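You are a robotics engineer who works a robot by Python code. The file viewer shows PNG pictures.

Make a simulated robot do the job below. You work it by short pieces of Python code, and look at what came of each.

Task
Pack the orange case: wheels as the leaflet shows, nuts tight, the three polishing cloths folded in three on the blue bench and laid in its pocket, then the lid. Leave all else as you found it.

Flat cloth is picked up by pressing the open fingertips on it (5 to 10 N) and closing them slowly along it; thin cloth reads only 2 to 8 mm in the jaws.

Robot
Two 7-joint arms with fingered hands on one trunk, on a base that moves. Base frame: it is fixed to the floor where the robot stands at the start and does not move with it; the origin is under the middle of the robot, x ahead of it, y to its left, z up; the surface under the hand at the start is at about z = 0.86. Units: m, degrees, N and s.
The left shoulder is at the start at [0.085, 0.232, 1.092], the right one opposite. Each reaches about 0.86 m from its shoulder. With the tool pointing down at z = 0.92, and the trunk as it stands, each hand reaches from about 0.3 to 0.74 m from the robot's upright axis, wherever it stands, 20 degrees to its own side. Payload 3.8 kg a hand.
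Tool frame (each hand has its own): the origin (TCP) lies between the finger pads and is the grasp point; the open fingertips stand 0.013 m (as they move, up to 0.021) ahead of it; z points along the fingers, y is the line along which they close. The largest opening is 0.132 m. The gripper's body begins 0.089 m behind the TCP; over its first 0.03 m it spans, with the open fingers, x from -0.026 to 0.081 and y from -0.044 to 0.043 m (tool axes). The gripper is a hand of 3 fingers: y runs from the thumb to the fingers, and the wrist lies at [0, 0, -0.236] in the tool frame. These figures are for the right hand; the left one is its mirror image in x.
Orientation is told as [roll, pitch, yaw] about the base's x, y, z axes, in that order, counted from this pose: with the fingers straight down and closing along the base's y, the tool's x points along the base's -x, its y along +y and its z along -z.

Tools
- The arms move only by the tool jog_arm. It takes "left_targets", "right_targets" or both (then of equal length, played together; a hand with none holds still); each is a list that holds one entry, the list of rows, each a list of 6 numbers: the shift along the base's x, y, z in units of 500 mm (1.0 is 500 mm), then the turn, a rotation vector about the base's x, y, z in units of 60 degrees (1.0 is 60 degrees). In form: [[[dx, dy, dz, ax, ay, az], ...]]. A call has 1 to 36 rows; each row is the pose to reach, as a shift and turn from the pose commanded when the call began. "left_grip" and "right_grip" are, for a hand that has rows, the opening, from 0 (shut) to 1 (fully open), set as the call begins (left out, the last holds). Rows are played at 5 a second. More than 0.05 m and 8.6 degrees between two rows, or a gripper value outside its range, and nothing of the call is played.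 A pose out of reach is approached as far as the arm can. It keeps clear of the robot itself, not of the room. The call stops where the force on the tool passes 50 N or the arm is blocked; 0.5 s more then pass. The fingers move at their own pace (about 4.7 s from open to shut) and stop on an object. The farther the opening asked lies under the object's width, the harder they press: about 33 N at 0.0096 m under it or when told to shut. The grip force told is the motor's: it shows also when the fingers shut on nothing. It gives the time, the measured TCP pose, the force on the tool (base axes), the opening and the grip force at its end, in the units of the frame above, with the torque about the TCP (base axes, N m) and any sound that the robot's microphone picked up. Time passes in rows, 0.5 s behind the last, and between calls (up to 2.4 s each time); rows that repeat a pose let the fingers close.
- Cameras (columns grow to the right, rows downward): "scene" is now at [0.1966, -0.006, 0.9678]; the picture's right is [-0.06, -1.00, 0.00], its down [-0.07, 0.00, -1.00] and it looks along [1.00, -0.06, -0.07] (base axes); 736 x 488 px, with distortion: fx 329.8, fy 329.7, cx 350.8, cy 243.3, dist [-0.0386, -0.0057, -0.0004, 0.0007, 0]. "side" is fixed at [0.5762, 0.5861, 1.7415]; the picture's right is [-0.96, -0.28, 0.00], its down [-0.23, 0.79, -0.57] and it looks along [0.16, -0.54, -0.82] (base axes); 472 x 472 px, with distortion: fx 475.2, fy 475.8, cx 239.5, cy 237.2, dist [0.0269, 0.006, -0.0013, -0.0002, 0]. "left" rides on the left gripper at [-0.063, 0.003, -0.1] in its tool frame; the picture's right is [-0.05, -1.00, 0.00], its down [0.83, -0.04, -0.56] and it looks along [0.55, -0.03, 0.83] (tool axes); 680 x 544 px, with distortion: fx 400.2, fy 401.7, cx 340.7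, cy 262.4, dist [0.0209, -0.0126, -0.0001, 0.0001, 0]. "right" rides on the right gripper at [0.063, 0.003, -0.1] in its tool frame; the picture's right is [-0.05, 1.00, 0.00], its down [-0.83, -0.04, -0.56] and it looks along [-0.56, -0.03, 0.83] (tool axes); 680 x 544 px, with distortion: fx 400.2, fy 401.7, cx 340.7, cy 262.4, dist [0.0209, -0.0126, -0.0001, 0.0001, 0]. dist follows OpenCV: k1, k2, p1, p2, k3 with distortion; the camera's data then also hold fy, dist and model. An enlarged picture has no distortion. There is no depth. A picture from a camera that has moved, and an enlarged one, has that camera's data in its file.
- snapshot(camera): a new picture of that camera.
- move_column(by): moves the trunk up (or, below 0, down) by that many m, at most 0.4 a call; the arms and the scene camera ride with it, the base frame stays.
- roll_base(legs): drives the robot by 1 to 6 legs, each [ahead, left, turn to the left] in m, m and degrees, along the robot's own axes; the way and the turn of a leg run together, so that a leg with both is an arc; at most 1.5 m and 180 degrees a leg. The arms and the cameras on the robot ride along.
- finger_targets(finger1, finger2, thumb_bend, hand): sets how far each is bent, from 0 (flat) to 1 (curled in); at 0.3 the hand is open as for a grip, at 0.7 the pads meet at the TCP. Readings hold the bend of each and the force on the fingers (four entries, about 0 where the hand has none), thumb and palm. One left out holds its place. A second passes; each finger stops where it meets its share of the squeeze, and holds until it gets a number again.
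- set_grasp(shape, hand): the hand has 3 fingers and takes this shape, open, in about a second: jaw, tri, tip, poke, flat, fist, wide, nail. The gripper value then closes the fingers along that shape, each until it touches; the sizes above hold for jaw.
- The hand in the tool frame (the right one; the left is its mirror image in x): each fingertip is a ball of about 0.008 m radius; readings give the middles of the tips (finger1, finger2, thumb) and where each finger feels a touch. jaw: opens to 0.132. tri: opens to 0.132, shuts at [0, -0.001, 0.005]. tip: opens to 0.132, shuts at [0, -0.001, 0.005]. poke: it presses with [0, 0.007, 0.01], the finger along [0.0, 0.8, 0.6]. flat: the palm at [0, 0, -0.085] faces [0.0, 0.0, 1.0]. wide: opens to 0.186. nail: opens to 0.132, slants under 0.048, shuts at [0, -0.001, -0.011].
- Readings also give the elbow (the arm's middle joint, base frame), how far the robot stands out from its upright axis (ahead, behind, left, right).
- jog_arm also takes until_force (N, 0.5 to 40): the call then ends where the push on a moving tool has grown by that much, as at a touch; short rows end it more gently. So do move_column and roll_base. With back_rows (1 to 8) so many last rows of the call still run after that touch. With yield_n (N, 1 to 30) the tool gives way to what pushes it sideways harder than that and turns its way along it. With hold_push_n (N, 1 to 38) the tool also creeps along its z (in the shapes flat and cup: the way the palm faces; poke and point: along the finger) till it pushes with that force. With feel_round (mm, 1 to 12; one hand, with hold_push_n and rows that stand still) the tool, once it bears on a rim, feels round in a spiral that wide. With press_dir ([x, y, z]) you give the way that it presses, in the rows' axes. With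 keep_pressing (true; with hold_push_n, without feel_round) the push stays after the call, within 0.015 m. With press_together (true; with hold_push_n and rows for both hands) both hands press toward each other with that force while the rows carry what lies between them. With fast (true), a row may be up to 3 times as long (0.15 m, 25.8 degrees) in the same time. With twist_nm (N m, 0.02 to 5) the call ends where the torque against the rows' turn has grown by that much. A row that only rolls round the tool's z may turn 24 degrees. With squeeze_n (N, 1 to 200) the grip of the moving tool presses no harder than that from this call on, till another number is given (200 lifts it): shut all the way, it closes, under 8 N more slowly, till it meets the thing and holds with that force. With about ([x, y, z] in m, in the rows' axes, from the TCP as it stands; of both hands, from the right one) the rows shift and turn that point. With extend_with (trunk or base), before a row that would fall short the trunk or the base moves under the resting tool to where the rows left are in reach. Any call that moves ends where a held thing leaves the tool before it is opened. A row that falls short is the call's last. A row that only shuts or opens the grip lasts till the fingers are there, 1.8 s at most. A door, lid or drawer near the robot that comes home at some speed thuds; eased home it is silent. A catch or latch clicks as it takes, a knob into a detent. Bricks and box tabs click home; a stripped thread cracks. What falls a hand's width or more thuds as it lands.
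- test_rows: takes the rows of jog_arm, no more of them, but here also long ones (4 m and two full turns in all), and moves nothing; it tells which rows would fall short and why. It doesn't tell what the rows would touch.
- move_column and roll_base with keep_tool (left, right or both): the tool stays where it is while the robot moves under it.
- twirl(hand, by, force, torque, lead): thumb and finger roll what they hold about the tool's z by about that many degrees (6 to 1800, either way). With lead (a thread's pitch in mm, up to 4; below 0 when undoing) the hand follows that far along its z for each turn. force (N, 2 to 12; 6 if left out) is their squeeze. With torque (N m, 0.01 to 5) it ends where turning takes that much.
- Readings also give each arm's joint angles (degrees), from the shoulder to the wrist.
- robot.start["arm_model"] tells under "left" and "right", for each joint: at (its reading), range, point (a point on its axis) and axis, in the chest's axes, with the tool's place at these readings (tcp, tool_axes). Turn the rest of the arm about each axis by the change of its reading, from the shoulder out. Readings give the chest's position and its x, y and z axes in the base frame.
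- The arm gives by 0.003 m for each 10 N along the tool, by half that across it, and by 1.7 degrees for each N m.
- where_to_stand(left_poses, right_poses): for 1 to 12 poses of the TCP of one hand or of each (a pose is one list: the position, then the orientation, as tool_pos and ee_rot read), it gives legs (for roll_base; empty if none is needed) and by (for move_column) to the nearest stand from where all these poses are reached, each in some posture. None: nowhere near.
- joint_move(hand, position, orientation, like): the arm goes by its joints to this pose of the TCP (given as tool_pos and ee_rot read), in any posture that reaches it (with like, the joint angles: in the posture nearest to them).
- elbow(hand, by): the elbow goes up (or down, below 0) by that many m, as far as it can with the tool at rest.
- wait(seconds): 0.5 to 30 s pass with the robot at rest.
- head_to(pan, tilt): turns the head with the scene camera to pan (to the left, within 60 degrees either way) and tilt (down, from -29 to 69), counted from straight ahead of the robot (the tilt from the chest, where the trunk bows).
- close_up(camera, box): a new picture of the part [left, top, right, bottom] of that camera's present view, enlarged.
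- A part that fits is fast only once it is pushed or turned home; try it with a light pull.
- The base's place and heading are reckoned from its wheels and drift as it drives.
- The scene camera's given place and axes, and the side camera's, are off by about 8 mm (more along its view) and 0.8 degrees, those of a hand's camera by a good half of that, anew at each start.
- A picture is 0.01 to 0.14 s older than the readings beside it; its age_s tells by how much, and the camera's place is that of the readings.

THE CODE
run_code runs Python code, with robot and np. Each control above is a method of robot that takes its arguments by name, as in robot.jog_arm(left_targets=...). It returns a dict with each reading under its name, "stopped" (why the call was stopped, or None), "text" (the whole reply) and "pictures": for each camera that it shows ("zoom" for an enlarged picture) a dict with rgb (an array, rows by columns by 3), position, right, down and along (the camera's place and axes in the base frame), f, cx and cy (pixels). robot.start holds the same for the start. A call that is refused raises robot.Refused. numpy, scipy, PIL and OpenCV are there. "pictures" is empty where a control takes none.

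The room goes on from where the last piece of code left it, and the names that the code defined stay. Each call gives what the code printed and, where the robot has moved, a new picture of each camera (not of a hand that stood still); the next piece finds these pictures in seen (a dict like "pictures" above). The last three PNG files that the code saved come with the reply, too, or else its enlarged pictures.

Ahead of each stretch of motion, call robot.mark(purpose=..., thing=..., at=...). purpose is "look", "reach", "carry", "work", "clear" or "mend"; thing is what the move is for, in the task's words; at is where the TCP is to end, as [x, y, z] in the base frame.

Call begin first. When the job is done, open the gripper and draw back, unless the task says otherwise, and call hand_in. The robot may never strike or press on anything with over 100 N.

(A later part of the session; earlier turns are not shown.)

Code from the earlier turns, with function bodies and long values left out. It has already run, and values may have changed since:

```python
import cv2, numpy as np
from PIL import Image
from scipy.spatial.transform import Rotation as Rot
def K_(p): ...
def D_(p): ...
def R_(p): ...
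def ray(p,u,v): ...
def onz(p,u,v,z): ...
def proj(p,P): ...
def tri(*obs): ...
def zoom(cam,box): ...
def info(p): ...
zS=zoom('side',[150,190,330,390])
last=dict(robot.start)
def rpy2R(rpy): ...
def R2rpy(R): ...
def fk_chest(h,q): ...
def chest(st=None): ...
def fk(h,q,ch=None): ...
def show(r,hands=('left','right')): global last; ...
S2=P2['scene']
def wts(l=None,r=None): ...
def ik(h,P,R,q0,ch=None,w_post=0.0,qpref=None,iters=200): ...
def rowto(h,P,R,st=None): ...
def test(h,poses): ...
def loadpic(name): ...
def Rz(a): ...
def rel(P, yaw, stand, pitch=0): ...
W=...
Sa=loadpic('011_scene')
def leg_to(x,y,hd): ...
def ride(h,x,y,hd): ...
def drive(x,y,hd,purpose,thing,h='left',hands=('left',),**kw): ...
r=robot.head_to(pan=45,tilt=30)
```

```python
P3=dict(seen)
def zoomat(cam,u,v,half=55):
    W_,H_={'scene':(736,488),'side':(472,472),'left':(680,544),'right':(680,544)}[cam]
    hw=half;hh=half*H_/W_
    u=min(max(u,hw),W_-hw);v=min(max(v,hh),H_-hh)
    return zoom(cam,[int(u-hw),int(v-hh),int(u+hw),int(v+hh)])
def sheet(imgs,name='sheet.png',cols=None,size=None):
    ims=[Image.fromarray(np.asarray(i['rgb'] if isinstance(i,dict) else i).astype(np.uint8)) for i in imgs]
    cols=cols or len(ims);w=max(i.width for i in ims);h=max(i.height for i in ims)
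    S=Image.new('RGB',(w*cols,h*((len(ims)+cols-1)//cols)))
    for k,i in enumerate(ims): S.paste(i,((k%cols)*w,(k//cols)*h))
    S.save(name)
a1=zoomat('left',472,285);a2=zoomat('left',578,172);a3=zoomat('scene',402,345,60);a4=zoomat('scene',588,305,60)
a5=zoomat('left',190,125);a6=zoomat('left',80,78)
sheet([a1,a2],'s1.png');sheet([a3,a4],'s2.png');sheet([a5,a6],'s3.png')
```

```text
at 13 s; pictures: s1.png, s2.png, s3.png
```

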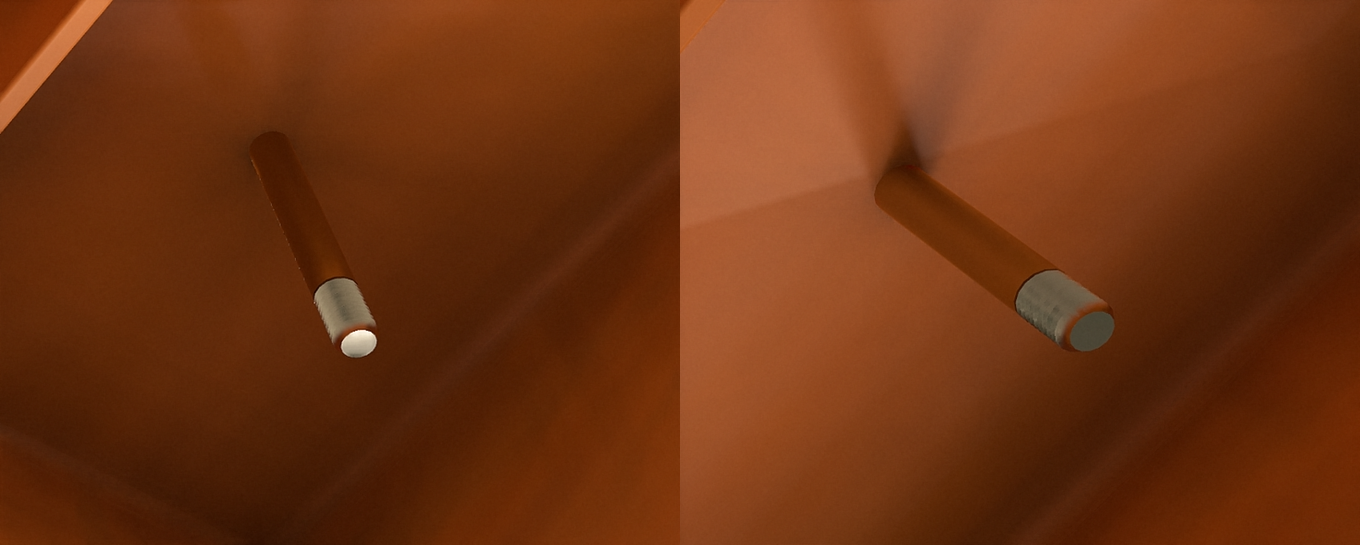

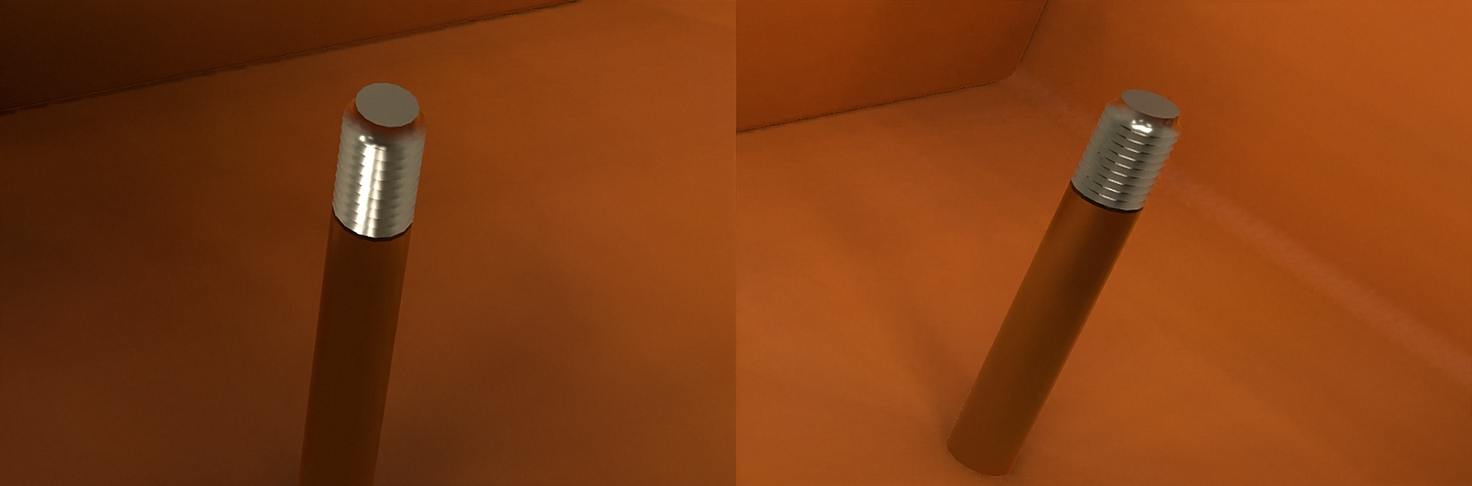

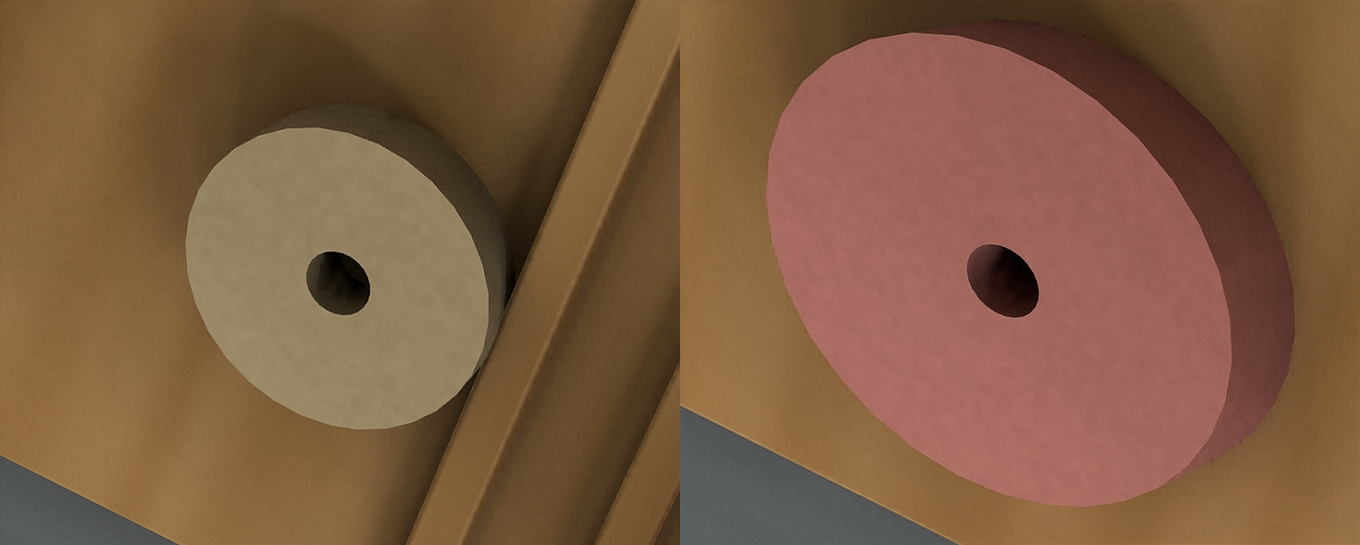

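```python
print('sL',tri((a1,359,343),(a3,387,104)),'sR',tri((a2,1092-680,330),(a4,1150-736,104)))
for z in (0.924,0.927,0.93): print(z,onz(a1,359,343,z),onz(a2,412,330,z),'|',onz(a3,387,104,z),onz(a4,414,104,z))
def circfit(p,pts,z):
    X=np.array([onz(p,u,v,z)[:2] for u,v in pts]);A=np.c_[2*X,np.ones(len(X))];s=np.linalg.lstsq(A,(X**2).sum(1),rcond=None)[0]
    r=np.sqrt(s[2]+s[0]**2+s[1]**2);return s[:2],2*r,np.abs(np.linalg.norm(X-s[:2],axis=1)-r).max()
print('w2',circfit(a5,[(186,240),(312,127),(489,305),(365,430),(432,180),(240,380)],0.876),circfit(a5,[(306,275),(332,251),(370,290),(346,315)],0.876))
print('p2',circfit(a6,[(87,195),(240,32),(552,340),(405,506),(460,140),(190,400)],0.878),circfit(a6,[(287,268),(312,244),(359,292),(336,317)],0.878))
print('stud top dia',circfit(a3,[(356,103),(387,83),(419,106),(388,127)],0.927))
from scipy.spatial.transform import Slerp
from scipy.interpolate import CubicSpline,PchipInterpolator
def pose(h): return np.array(last[h+'_tool_pos'],float),rpy2R(last[h+'_ee_rot'])
def asR(o): 
    o=np.asarray(o,float); return o if o.shape==(3,3) else rpy2R(o)
def dense(P0,R0,wps,blend=0.04):
    Ps=[np.array(P0,float)]+[np.array(w[0],float) for w in wps];Rs=[R0]
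    for w in wps: Rs.append(Rs[-1] if w[1] is None else asR(w[1]))
    seg=[max(np.linalg.norm(Ps[i+1]-Ps[i]),Rot.from_matrix(Rs[i+1]@Rs[i].T).magnitude()*0.33,1e-5) for i in range(len(wps))]
    s=np.r_[0,np.cumsum(seg)];n=max(int(s[-1]/0.001),10);t=np.linspace(0,s[-1],n+1);t[-1]=s[-1]
    X=np.stack([np.interp(t,s,[p[k] for p in Ps]) for k in range(3)],1)
    if blend>0 and len(wps)>1:
        k=max(1,min(int(blend/(s[-1]/n)),int(min(seg[0],seg[-1])/(s[-1]/n)),n-1))
        Xp=np.vstack([2*X[0]-X[k:0:-1],X,2*X[-1]-X[-2:-k-2:-1]]);w=np.ones(2*k+1)/(2*k+1)
        X=np.stack([np.convolve(Xp[:,j],w,'valid') for j in range(3)],1)
    return t,X,Slerp(s,Rot.from_matrix(Rs))
def profile(n,ramp=0.3):
    u=(np.arange(n)+0.5)/n;v=np.minimum(1,np.minimum(u,1-u)/ramp+0.12);c=np.cumsum(v);return c/c[-1]
def mkrows(h,wps,step=0.04,n=None,blend=0.04,ease=True,start=None):
    P0,R0=start or pose(h);t,X,sl=dense(P0,R0,wps,blend)
    if n is None:
        n=1
        while True:
            f=profile(n) if ease else np.arange(1,n+1)/n
            if np.diff(np.r_[0,f]).max()*t[-1]<=step*1.0001: break
            n+=1
    f=profile(n) if ease else np.arange(1,n+1)/n
    rows=[]
    for a in f:
        s=min(a*t[-1],t[-1]);p=np.array([np.interp(s,t,X[:,k]) for k in range(3)]);R=sl([s]).as_matrix()[0]
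        rows.append([float(v) for v in np.r_[(p-P0)/0.5,Rot.from_matrix(R@R0.T).as_rotvec(degrees=True)/60]])
    return rows
def go(h,wps,grip=None,step=0.04,n=None,blend=0.04,ease=True,hold=0,check=True,quiet=False,**kw):
    rows=mkrows(h,wps,step,n,blend,ease);rows+=[rows[-1]]*hold
    if check:
        t=robot.test_rows(**{h+'_targets':[rows]})['text']
        if 'every row is in reach' not in t: raise Exception('NOT MOVED: '+t)
    a={h+'_targets':[rows]}
    if grip is not None: a[h+'_grip']=float(grip)
    r=robot.jog_arm(**a,**kw)
    if quiet: last.update({k:v for k,v in r.items() if k not in('pictures','text')}); print('stopped',r['stopped'],r[h+'_tool_pos'])
    else: show(r,(h,))
    return r
def mark(p,t,at): robot.mark(purpose=p,thing=t,at=[float(v) for v in at])
```

```text
sL (array([0.3185, 0.2049, 0.9244]), [0.0018, 0.0018]) sR (array([0.3262, 0.058 , 0.9204]), [0.0034, 0.0034])
0.924 [0.3174 0.2035 0.924 ] [0.3257 0.0558 0.924 ] | [0.3198 0.2063 0.924 ] [0.323  0.0684 0.924 ]
0.927 [0.3198 0.2022 0.927 ] [0.3281 0.0558 0.927 ] | [0.3169 0.2078 0.927 ] [0.3201 0.0731 0.927 ]
0.93 [0.3223 0.2009 0.93  ] [0.3304 0.0559 0.93  ] | [0.314  0.2092 0.93  ] [0.3171 0.0777 0.93  ]
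w2 (array([0.6392, 0.2255]), np.float64(0.044497083743899137), np.float64(0.000511608479796942)) (array([0.6392, 0.2253]), np.float64(0.009323459345778795), np.float64(1.3976831051274417e-05))
p2 (array([0.7333, 0.2399]), np.float64(0.05990669407315855), np.float64(0.0005704941171470468)) (array([0.7334, 0.2403]), np.float64(0.009321886585418892), np.float64(6.786516592964531e-08))
stud top dia (array([0.3168, 0.2078]), np.float64(0.005566783256662644), np.float64(3.339703823209989e-06))
at 13 s; pictures: none, as the robot has not moved
```

```python
mark('reach','wheels (first dark disc)',[0.758,0.163,0.93])
r=robot.set_grasp(shape='nail',hand='left'); show(r,('left',))
r=go('left',[([0.72,0.16,1.0],[0,0,-15]),([0.758,0.163,0.93],[0,0,0])],grip=0.062/0.132,hold=2)
```

```text
t 14.3 stopped: None
left pos [0.5485, 0.1152, 1.1522] rot [-0.3, 0.2, -59.2] F [-0.1, -0.2, 0.1] T [0.04, -0.02, 0.01] gap 0.132 gf 0.0
   q [102.9, 70.6, -65.0, 83.6, -75.5, 108.3, -50.8] elb [0.5618, 0.396, 1.2891] ff [0.0, 0.0, 0.0, 0.0, 0.0, 0.0] tips [[-0.0117, 0.0741, 0.005], [0.0118, 0.0745, 0.0051], [-0.0003, -0.0754, 0.004]]
base [0.0464, 0.3842, -59.1] chest [0.0385, 0.3942, 1.1773] [0.5072, -0.8467, -0.1611] travel [-0.474, 0.008]
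t 17.2 stopped: None
left pos [0.7574, 0.1627, 0.9299] rot [-0.2, 0.0, -0.2] F [-0.3, -0.2, 0.2] T [0.02, -0.05, 0.02] gap 0.062 gf 0.1
   q [81.9, 68.2, -75.9, 50.6, -81.6, 83.5, -31.4] elb [0.5789, 0.402, 1.1951] ff [0.1, 0.1, 0.1, 0.0, 0.0, 0.0] tips [[-0.0113, 0.0381, -0.0011], [0.0115, 0.0373, -0.0006], [0.0004, -0.0399, -0.0024]]
base [0.0464, 0.3842, -59.1] chest [0.0386, 0.3939, 1.177] [0.507, -0.8465, -0.1625] travel [-0.474, 0.008]
  >> left joints allow a turn about the tool's z of: [140.0, -200.0]
at 17 s; pictures: scene, left, side
```

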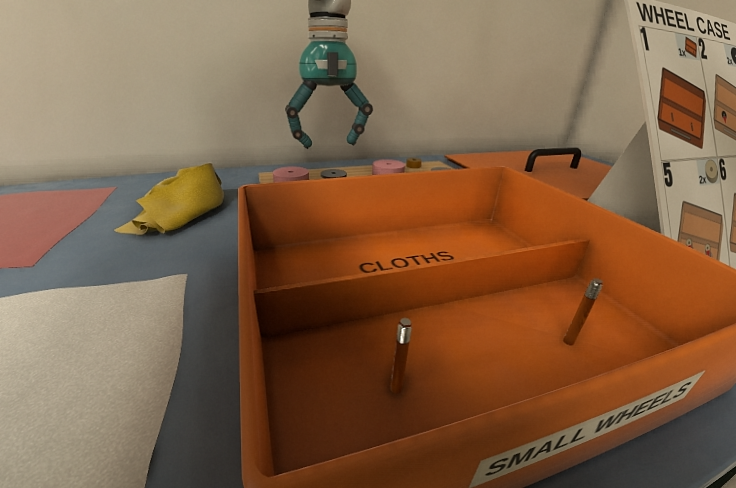

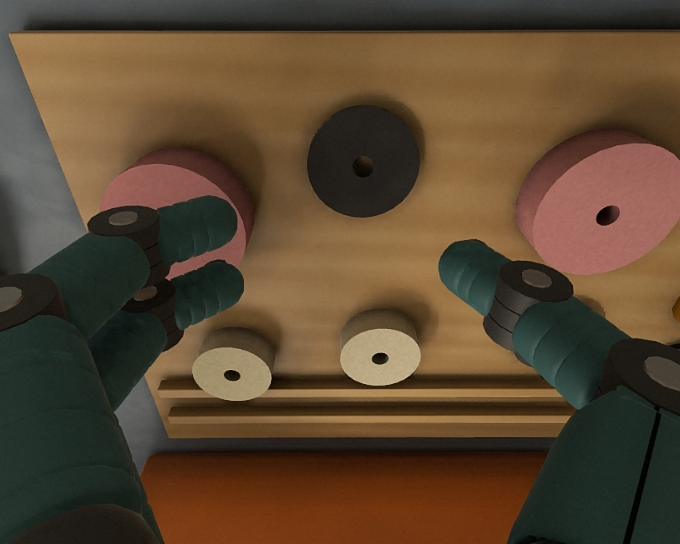

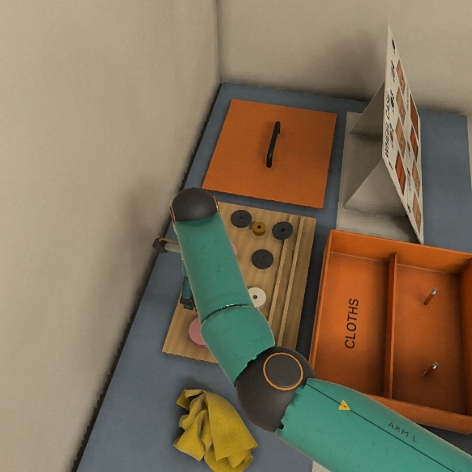

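```python
P4=dict(seen)
b1=zoomat('left',364,160,80); b2=zoomat('left',305,360,130); b3=zoomat('scene',330,130,70)
sheet([b1,b2],'s1.png');sheet([b3],'s2.png')
```

```text
at 17 s; pictures: s1.png, s2.png
```

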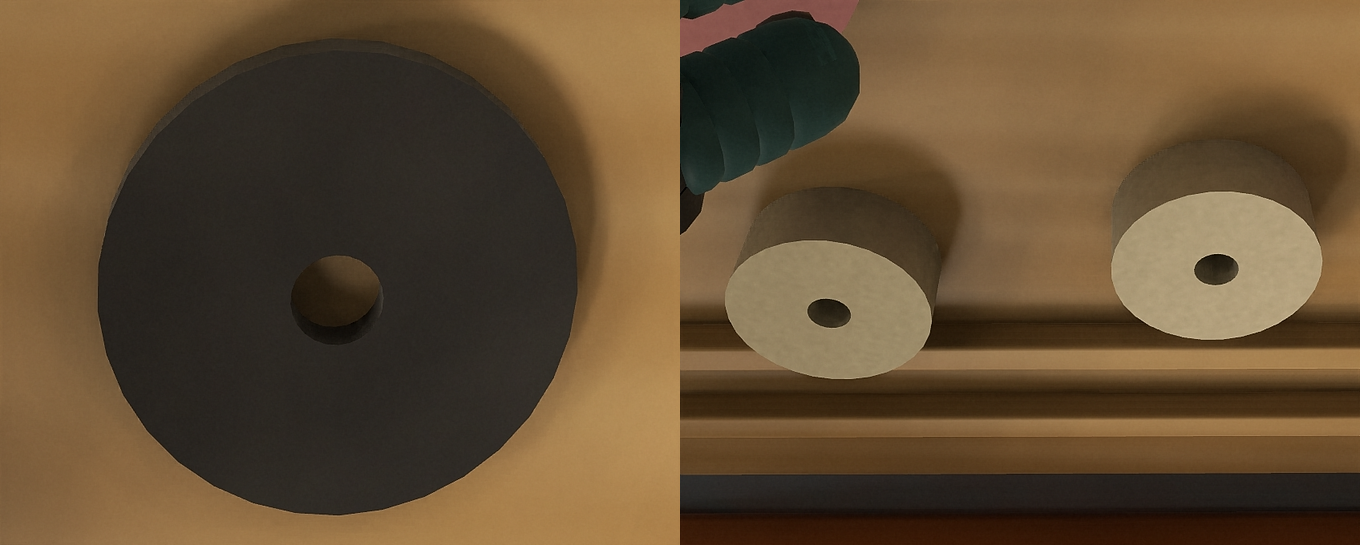

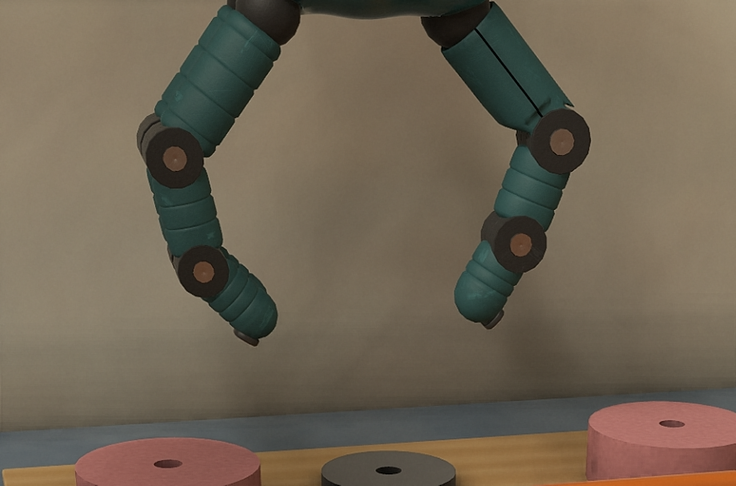

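```python
print('w2',tri((a5,338,283),(b2,149,313)), 'w1',tri((P3['left'],208,28),(b2,536,269)),'p2',tri((a6,323,280),(b3,168,464)))
print('dleft',tri((b1,337,300),(b3,388,470)),'p1',tri((P4['left'],608,215),(b3,672,423)))
for z in (0.86,0.863,0.866,0.869):
    print(z,circfit(b1,[(98,290),(330,51),(577,280),(335,515),(178,462),(505,435),(490,100),(165,130)],z),circfit(b1,[(291,300),(337,255),(383,300),(337,345)],z))
for z in (0.872,0.876,0.88):
    print(z,'w1',circfit(b2,[(431,268),(540,192),(642,262),(535,340)],z),'w2',circfit(b2,[(45,298),(128,240),(252,322),(165,379)],z))
# thickness from the hole's lower edge
for t in (0.003,0.004,0.005,0.006): print(t,onz(b1,337,345,0.864),onz(b1,335,327,0.864-t))
for t in (0.014,0.016,0.018,0.02): print('w',t,onz(b2,540,192,0.876),onz(b2,530,140,0.876-t))
for t in (0.016,0.018,0.02,0.022): print('p',t,circfit(a6,[(320,20),(500,110),(615,320),(580,420)],0.878-t))
```

```text
w2 (array([0.6388, 0.2209, 0.879 ]), [0.0028, 0.0028]) w1 (array([0.6567, 0.1396, 0.8795]), [0.0028, 0.0028]) p2 (array([0.7308, 0.2367, 0.884 ]), [0.0006, 0.0006])
dleft (array([0.7597, 0.1564, 0.8668]), [0.0027, 0.0027]) p1 (array([0.7497, 0.0561, 0.8809]), [0.0034, 0.0034])
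0.86 (array([0.7566, 0.1533]), np.float64(0.04942175856106269), np.float64(0.0004670183370845335)) (array([0.7566, 0.1532]), np.float64(0.0096226084518107), np.float64(3.675262032808244e-05))
0.863 (array([0.7577, 0.1535]), np.float64(0.04855114625521962), np.float64(0.0004587913552210887)) (array([0.7577, 0.1534]), np.float64(0.00945309685263607), np.float64(3.6105187171379775e-05))
0.866 (array([0.7588, 0.1538]), np.float64(0.04768053394941629), np.float64(0.0004505643733687323)) (array([0.7588, 0.1536]), np.float64(0.00928358525332552), np.float64(3.545775406780388e-05))
0.869 (array([0.7599, 0.154 ]), np.float64(0.046809921643597714), np.float64(0.0004423373915131458)) (array([0.7599, 0.1539]), np.float64(0.009114073654175242), np.float64(3.481032088161178e-05))
0.872 w1 (array([0.6496, 0.1355]), np.float64(0.0455351522862359), np.float64(4.202606445848772e-05)) w2 (array([0.6319, 0.2202]), np.float64(0.04560941137907263), np.float64(4.533318263880495e-05))
0.876 w1 (array([0.6539, 0.1363]), np.float64(0.04438454831185382), np.float64(4.0964129790762444e-05)) w2 (array([0.6366, 0.2188]), np.float64(0.04445693099048734), np.float64(4.4187682118970034e-05))
0.88 w1 (array([0.6581, 0.1371]), np.float64(0.043233944337453895), np.float64(3.990219513108628e-05)) w2 (array([0.6414, 0.2175]), np.float64(0.04330445060186369), np.float64(4.304218162092671e-05))
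0.003 [0.7533 0.1531 0.864 ] [0.7541 0.1532 0.861 ]
0.004 [0.7533 0.1531 0.864 ] [0.7537 0.1531 0.86  ]
0.005 [0.7533 0.1531 0.864 ] [0.7533 0.153  0.859 ]
0.006 [0.7533 0.1531 0.864 ] [0.7529 0.153  0.858 ]
w 0.014 [0.676  0.1378 0.876 ] [0.6776 0.1389 0.862 ]
w 0.016 [0.676  0.1378 0.876 ] [0.6759 0.1385 0.86  ]
w 0.018 [0.676  0.1378 0.876 ] [0.6742 0.1382 0.858 ]
w 0.02 [0.676  0.1378 0.876 ] [0.6725 0.1379 0.856 ]
p 0.016 (array([0.7326, 0.2402]), np.float64(0.06058295897264699), np.float64(0.0007447453589519287))
p 0.018 (array([0.7334, 0.2411]), np.float64(0.06089324301348715), np.float64(0.0007485596757748035))
p 0.02 (array([0.7341, 0.242 ]), np.float64(0.061203527054285285), np.float64(0.0007523739925968491))
p 0.022 (array([0.7349, 0.2429]), np.float64(0.061513811095136116), np.float64(0.0007561883094175416))
at 17 s; pictures: none, as the robot has not moved
```

```python
from PIL import ImageDraw
def tipsW(h='left',st=None):
    st=st or last
    return np.array(st[h+'_tool_pos'])+np.array(st[h+'_fingertips'])@rpy2R(st[h+'_ee_rot']).T
def drawtips(p,h='left',rad=0.008):
    im=Image.fromarray(p['rgb'].copy());d=ImageDraw.Draw(im)
    for T in tipsW(h):
        v=T-np.array(p['position']);v/=np.linalg.norm(v);e1=np.cross(v,[1,0,0.3]);e1/=np.linalg.norm(e1);e2=np.cross(v,e1)
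        pts=proj(p,[T+rad*(np.cos(a)*e1+np.sin(a)*e2) for a in np.linspace(0,6.283,40)])
        d.line([tuple(x) for x in pts],fill=(255,255,0),width=1)
    return np.array(im)
c1=zoomat('left',205,252,80);c2=zoomat('left',475,270,80)
sheet([drawtips(c1),drawtips(c2)],'s1.png');sheet([drawtips(b3)],'s2.png')
print(proj(c1,tipsW()),proj(c2,tipsW()),proj(b3,tipsW()))
```

```text
[[ 344.1685   86.4445]
 [ 399.3724  371.9879]
 [1509.2199  304.6838]] [[-805.3315    9.7445]
 [-750.1276  295.2879]
 [ 359.7199  227.9838]] [[253.357  281.1445]
 [265.1732 297.7523]
 [491.8495 271.4979]]
at 17 s; pictures: s1.png, s2.png
```

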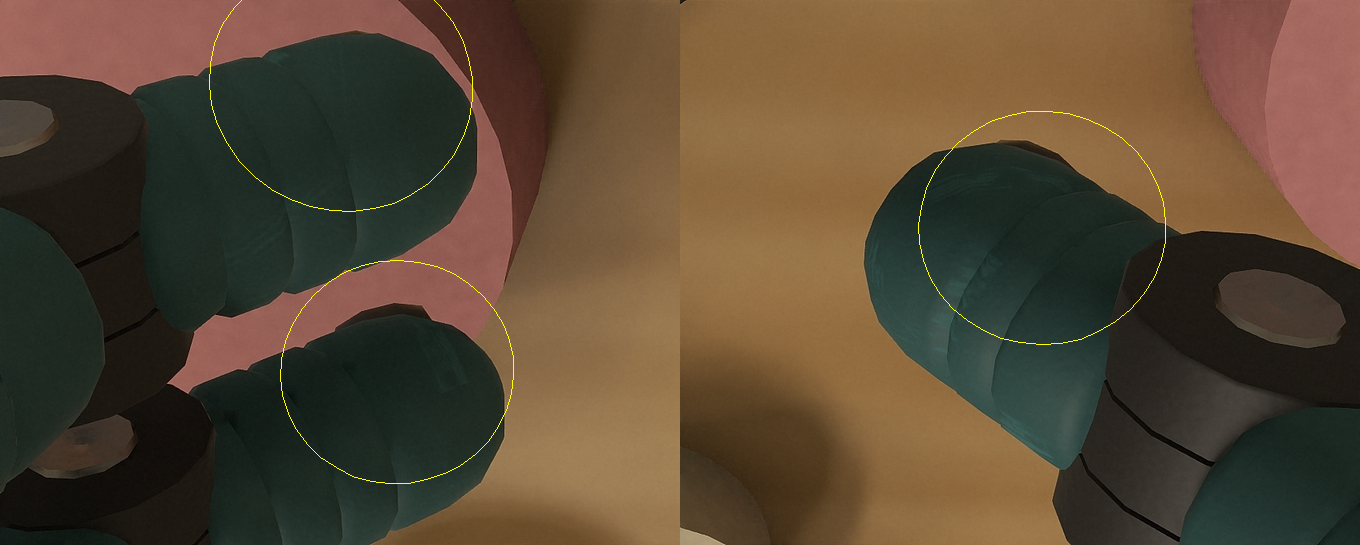

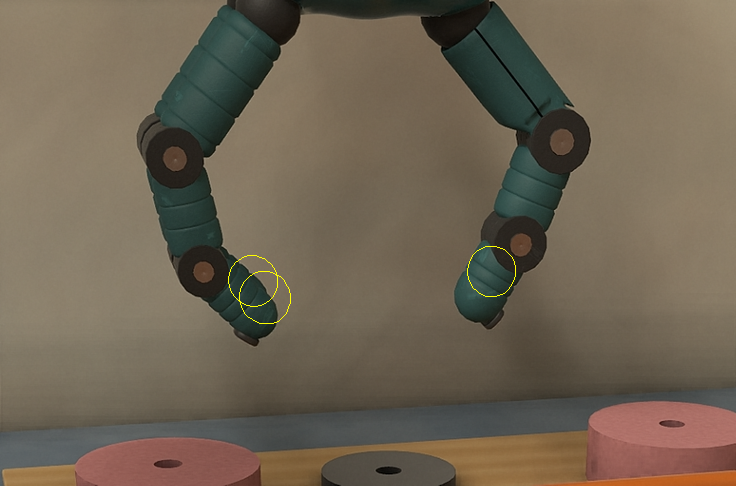

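```python
CAL={'left':dict(t=np.array([0.0017,-0.0027,0.0]),r=np.zeros(3))}
def cl(p,cam='left'):
    q=dict(p);R=R_(p);c=CAL[cam]
    q['position']=np.array(p['position'])+R@c['t'];R2=R@Rot.from_rotvec(c['r']).as_matrix()
    q['right'],q['down'],q['along']=R2[:,0],R2[:,1],R2[:,2];return q
D=onz(cl(b1),337,300,0.8645);print(D)
tgt=np.array([D[0]+0.0005,D[1]-0.0003,0.868])
mark('reach','wheels (first dark disc)',tgt)
r=go('left',[([tgt[0],tgt[1],0.90],[0,0,-25]),([tgt[0],tgt[1],0.879],[0,0,-25])],step=0.03,blend=0.01,hold=1)
z=zoomat('left',340,250,170)
```

```text
[0.7612 0.1521 0.8645]
t 19.2 stopped: None
left pos [0.7621, 0.1523, 0.8792] rot [0.3, 0.1, -25.0] F [0.0, -0.2, 0.1] T [0.04, 0.01, 0.01] gap 0.062 gf 0.1
   q [78.5, 61.4, -75.6, 41.7, -82.6, 80.0, -59.8] elb [0.5702, 0.3751, 1.1649] ff [0.0, 0.0, 0.0, 0.0, 0.0, 0.1] tips [[-0.0113, 0.0381, -0.0011], [0.0115, 0.0373, -0.0006], [0.0004, -0.0399, -0.0024]]
base [0.0464, 0.3842, -59.1] chest [0.0388, 0.3939, 1.177] [0.507, -0.8464, -0.1627] travel [-0.474, 0.008]
  >> left joints allow a turn about the tool's z of: [110.0, -230.0]
at 19 s; pictures: scene, left, side, 154_zoom.png
```

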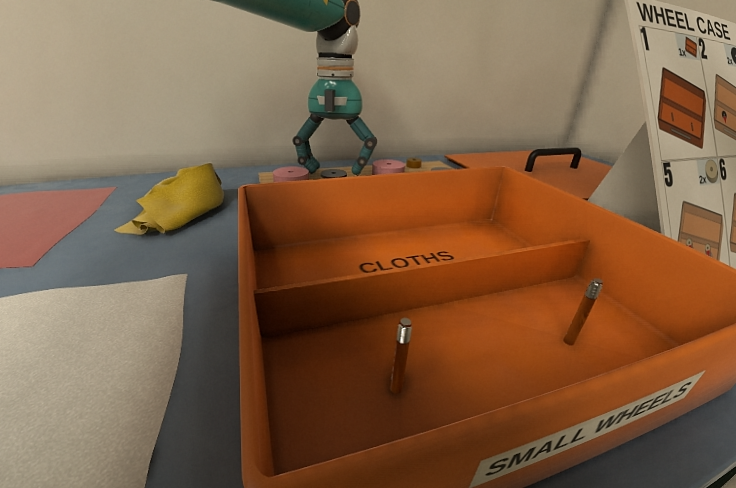

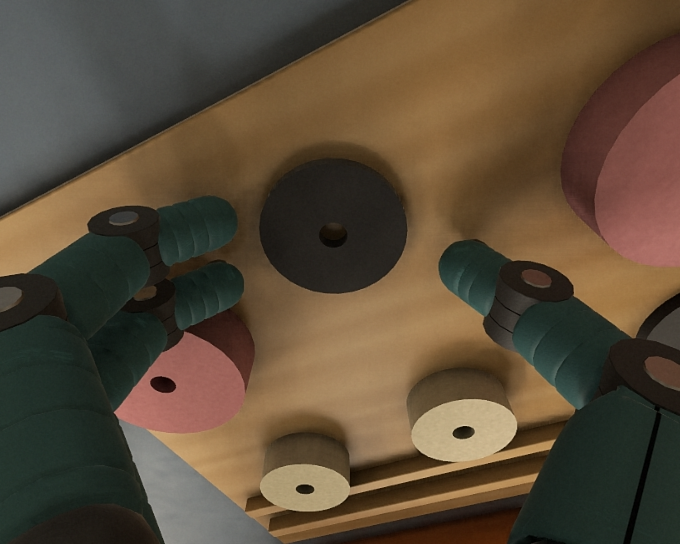

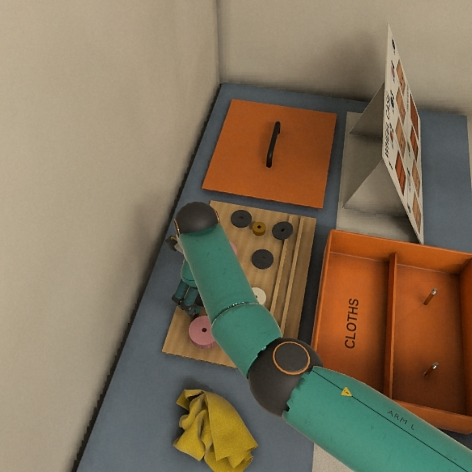

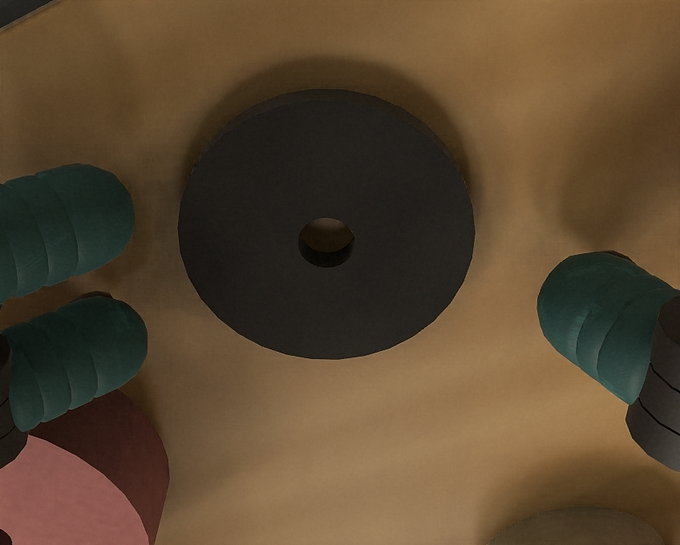

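```python
print(tri((cl(b1),337,300),(cl(z),326,243)))
for zz in (0.860,0.863,0.866): print(zz,circfit(cl(z),[(178,228),(326,100),(474,235),(328,359)],zz))
p,_=pose('left')
r=go('left',[([p[0],p[1]+0.0005,0.862],None)],step=0.004,ease=False,until_force=3)
```

```text
(array([0.7626, 0.1524, 0.8673]), [0.0004, 0.0004])
0.86 (array([0.7591, 0.1543]), np.float64(0.0498163511915756), np.float64(2.2021438374306146e-05))
0.863 (array([0.7607, 0.1536]), np.float64(0.04854865319819808), np.float64(2.1461049421512418e-05))
0.866 (array([0.7623, 0.1528]), np.float64(0.04728095520480271), np.float64(2.0900660478273547e-05))
t 20.3 stopped: stopped in row 3 (left hand): the force on the tool changed by as much as was asked; the commanded pose now lies on the row's line, as far along as the tool got
left pos [0.7616, 0.1517, 0.8746] rot [0.2, 0.1, -25.0] F [0.0, 0.1, 1.3] T [-0.05, 0.05, 0.01] gap 0.062 gf 0.1
   q [78.0, 61.1, -75.5, 41.4, -82.6, 79.5, -59.9] elb [0.5702, 0.3741, 1.162] ff [0.1, 0.0, 0.0, 0.0, 1.2, 0.1] tips [[-0.012, 0.0394, -0.0006], [0.0115, 0.0373, -0.0006], [0.0004, -0.0399, -0.0024]]
base [0.0464, 0.3841, -59.1] chest [0.0386, 0.3939, 1.177] [0.507, -0.8464, -0.1627] travel [-0.473, 0.008]
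  >> left_touch: [-, -, [-0.0028, -0.0423, 0.0079]]
  >> left joints allow a turn about the tool's z of: [110.0, -230.0]
  >> stopped in row 3 (left hand): the force on the tool changed by as much as was asked; the commanded pose now lies on the row's line, as far along as the tool got
at 20 s; pictures: scene, left, side
```

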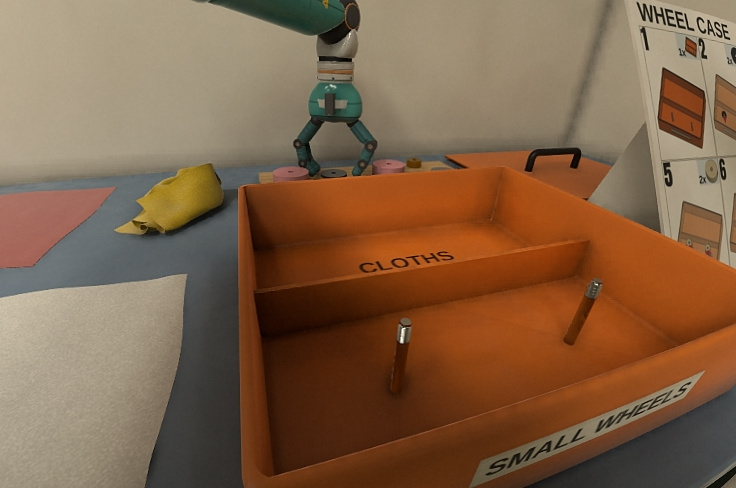

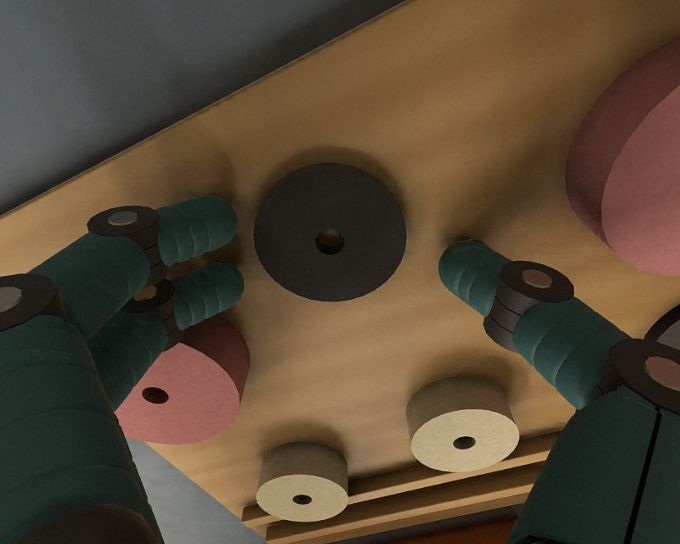

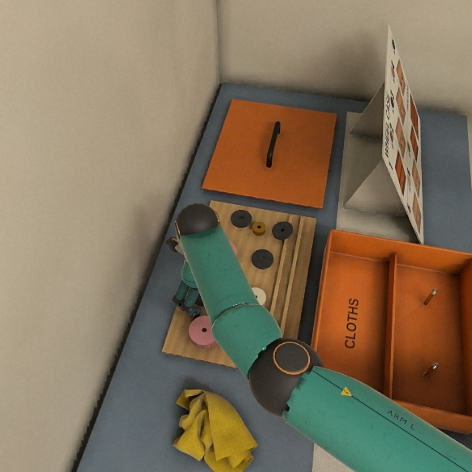

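```python
def still(h,n,grip=None,quiet=False,**kw):
    a={h+'_targets':[[[0.]*6]*n]}
    if grip is not None: a[h+'_grip']=float(grip)
    r=robot.jog_arm(**a,**kw); show(r,(h,)); return r
r=still('left',5,grip=0,squeeze_n=5,hold_push_n=3)
z=zoomat('left',340,250,150); z2=zoomat('scene',335,160,50)
```

```text
t 24.0 stopped: None
left pos [0.7615, 0.1517, 0.8691] rot [0.3, 0.1, -24.9] F [0.0, 0.0, 0.2] T [0.0, -0.01, 0.02] gap 0.0 gf 3.6
   q [77.6, 60.6, -75.6, 40.9, -82.6, 79.1, -60.1] elb [0.5692, 0.373, 1.1591] ff [0.0, 0.0, 0.1, 0.0, 0.0, 0.1] tips [[-0.0123, 0.0029, -0.0111], [0.0119, 0.0029, -0.0122], [0.0, -0.0073, -0.0119]]
base [0.0464, 0.3842, -59.1] chest [0.0387, 0.3939, 1.177] [0.507, -0.8465, -0.1626] travel [-0.473, 0.008]
  >> left joints allow a turn about the tool's z of: [110.0, -230.0]
at 24 s; pictures: scene, left, side, 160_zoom.png, 161_zoom.png
```

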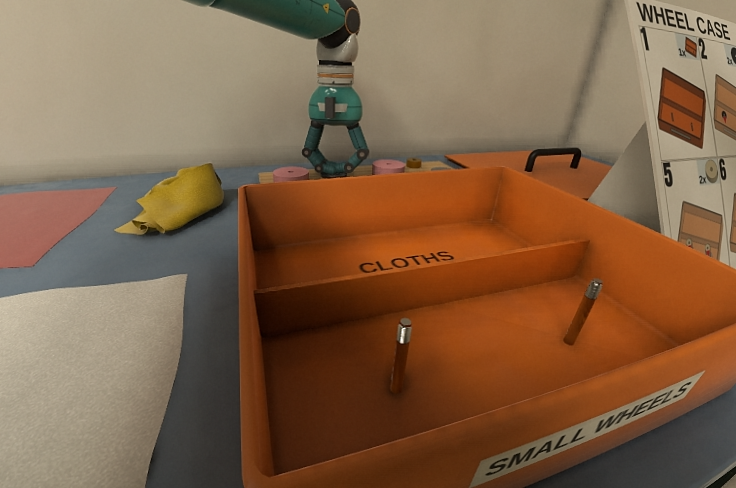

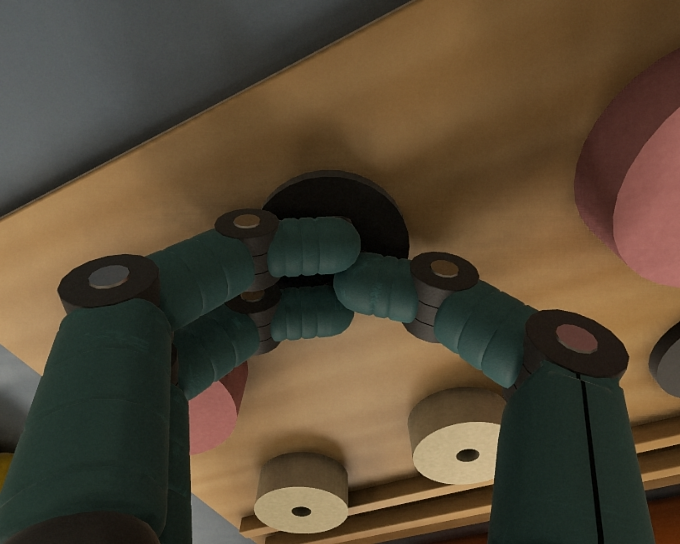

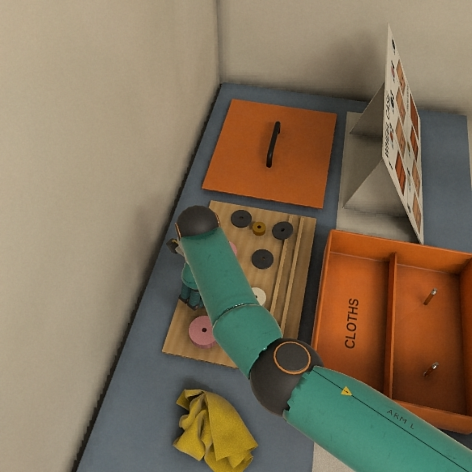

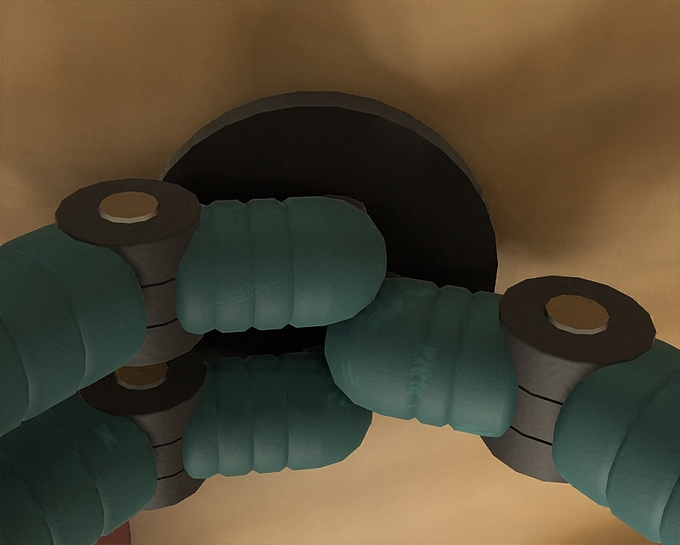

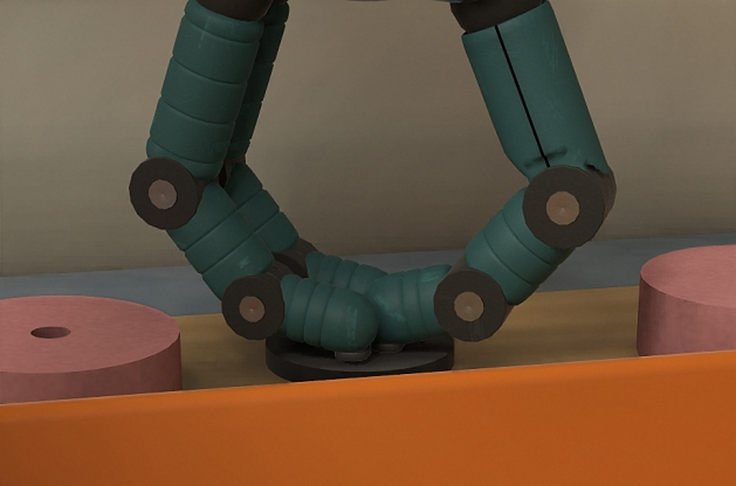

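```python
p,_=pose('left')
mark('mend','wheels (first dark disc)',[p[0],p[1],0.88])
r=go('left',[([p[0],p[1],0.912],None)],step=0.025,quiet=True,squeeze_n=12)
r=robot.set_grasp(shape='jaw',hand='left'); show(r,('left',))
z=zoomat('left',335,200,100)
for zz in (0.863,0.866,0.869): print(zz,proj(cl(z),[0.762,0.1528,zz]))
```

```text
stopped None [0.7621, 0.1524, 0.9115]
t 25.8 stopped: None
left pos [0.762, 0.1521, 0.9116] rot [0.3, 0.1, -24.9] F [-0.1, 0.0, -0.1] T [-0.01, -0.02, 0.01] gap 0.13 gf 0.0
   q [81.1, 63.5, -75.3, 43.8, -82.8, 83.1, -58.8] elb [0.572, 0.3801, 1.181] ff [0.0, 0.0, 0.0, 0.1, 0.0, 0.0] tips [[-0.0117, 0.0675, 0.0075], [0.0122, 0.0671, 0.0077], [0.0002, -0.0728, 0.0045]]
base [0.0464, 0.3842, -59.1] chest [0.0387, 0.3939, 1.177] [0.507, -0.8465, -0.1626] travel [-0.473, 0.008]
0.863 [[342.4168 238.0447]]
0.866 [[342.0132 248.7034]]
0.869 [[341.5965 259.7089]]
at 26 s; pictures: scene, left, side, 166_zoom.png
```

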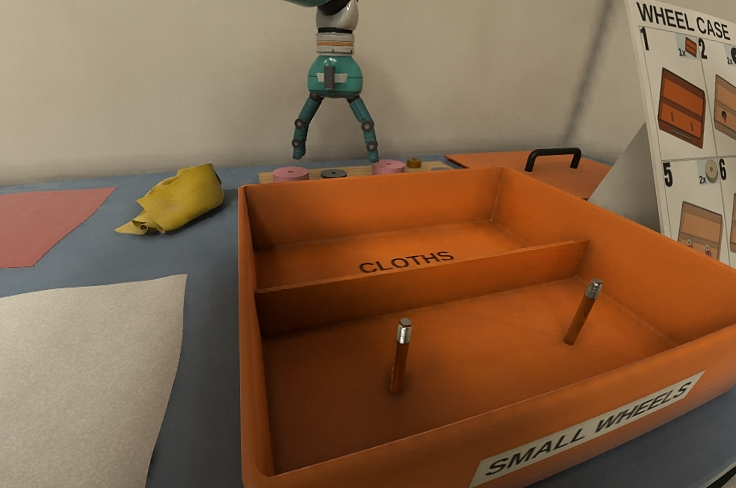

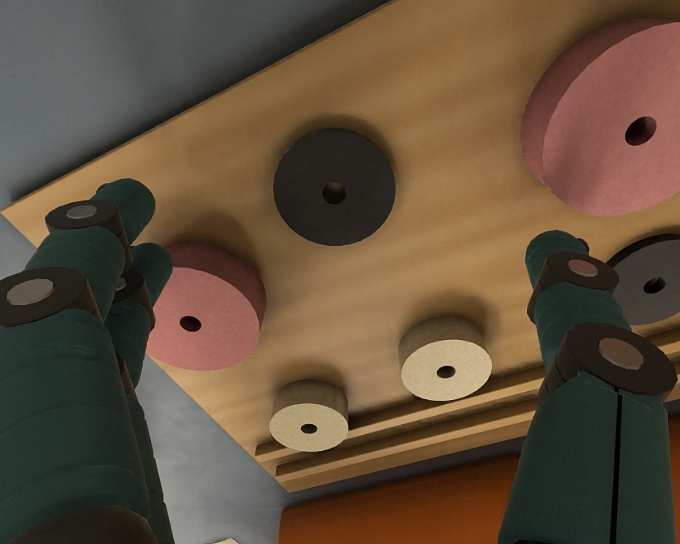

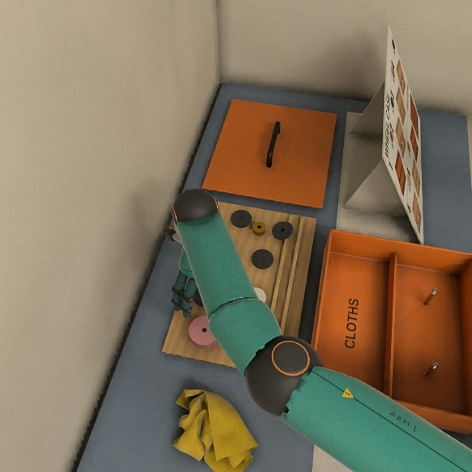

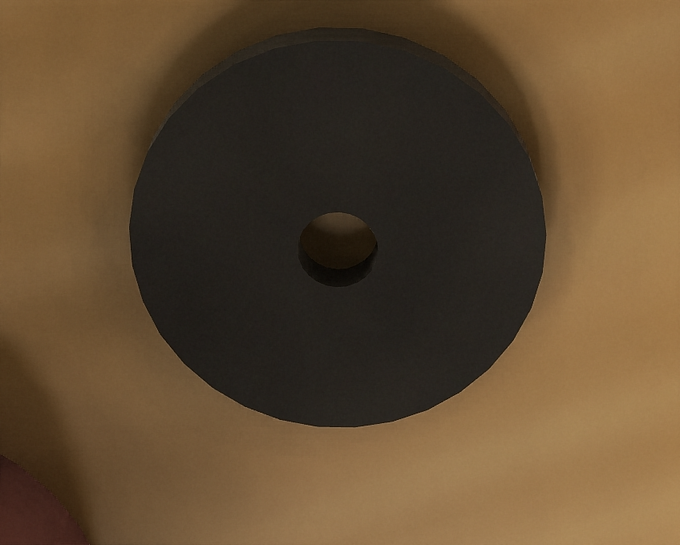

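```python
D=onz(cl(z),338,249,0.866);print(D)
r=go('left',[([D[0],D[1],0.894],[0,0,-25])],grip=0.058/0.132,n=12)
r=go('left',[([D[0],D[1],0.874],[0,0,-25])],step=0.003,ease=False,until_force=3)
z2=zoomat('scene',335,160,50)
```

```text
[0.7621 0.1532 0.866 ]
t 29.8 stopped: None
left pos [0.7622, 0.1532, 0.894] rot [-0.2, 0.0, -25.0] F [0.0, 0.0, 0.1] T [-0.01, 0.0, 0.02] gap 0.058 gf 0.1
   q [79.3, 63.0, -75.0, 43.5, -82.5, 81.1, -59.2] elb [0.5721, 0.381, 1.1721] ff [0.0, 0.0, 0.0, 0.1, 0.0, 0.1] tips [[-0.0125, 0.0359, 0.0049], [0.012, 0.0372, 0.0049], [-0.0005, -0.0386, 0.0047]]
base [0.0464, 0.3842, -59.1] chest [0.0387, 0.3939, 1.177] [0.507, -0.8465, -0.1626] travel [-0.473, 0.008]
  >> left joints allow a turn about the tool's z of: [110.0, -230.0]
t 31.6 stopped: stopped in row 7 (left hand): the force on the tool changed by as much as was asked; the commanded pose now lies on the row's line, as far along as the tool got
left pos [0.7618, 0.1527, 0.8806] rot [-0.1, 0.0, -25.0] F [0.1, 0.0, 0.5] T [0.02, 0.01, 0.01] gap 0.058 gf 0.0
   q [78.2, 62.0, -75.1, 42.5, -82.6, 79.9, -59.6] elb [0.5711, 0.3781, 1.165] ff [0.0, 0.1, 0.0, 0.1, 0.0, 0.0] tips [[-0.0125, 0.0359, 0.0049], [0.012, 0.0372, 0.0049], [-0.0005, -0.0386, 0.0047]]
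base [0.0464, 0.3842, -59.1] chest [0.0386, 0.3939, 1.177] [0.507, -0.8464, -0.1627] travel [-0.473, 0.008]
  >> left joints allow a turn about the tool's z of: [110.0, -230.0]
  >> stopped in row 7 (left hand): the force on the tool changed by as much as was asked; the commanded pose now lies on the row's line, as far along as the tool got
at 32 s; pictures: scene, left, side, 172_zoom.png
```

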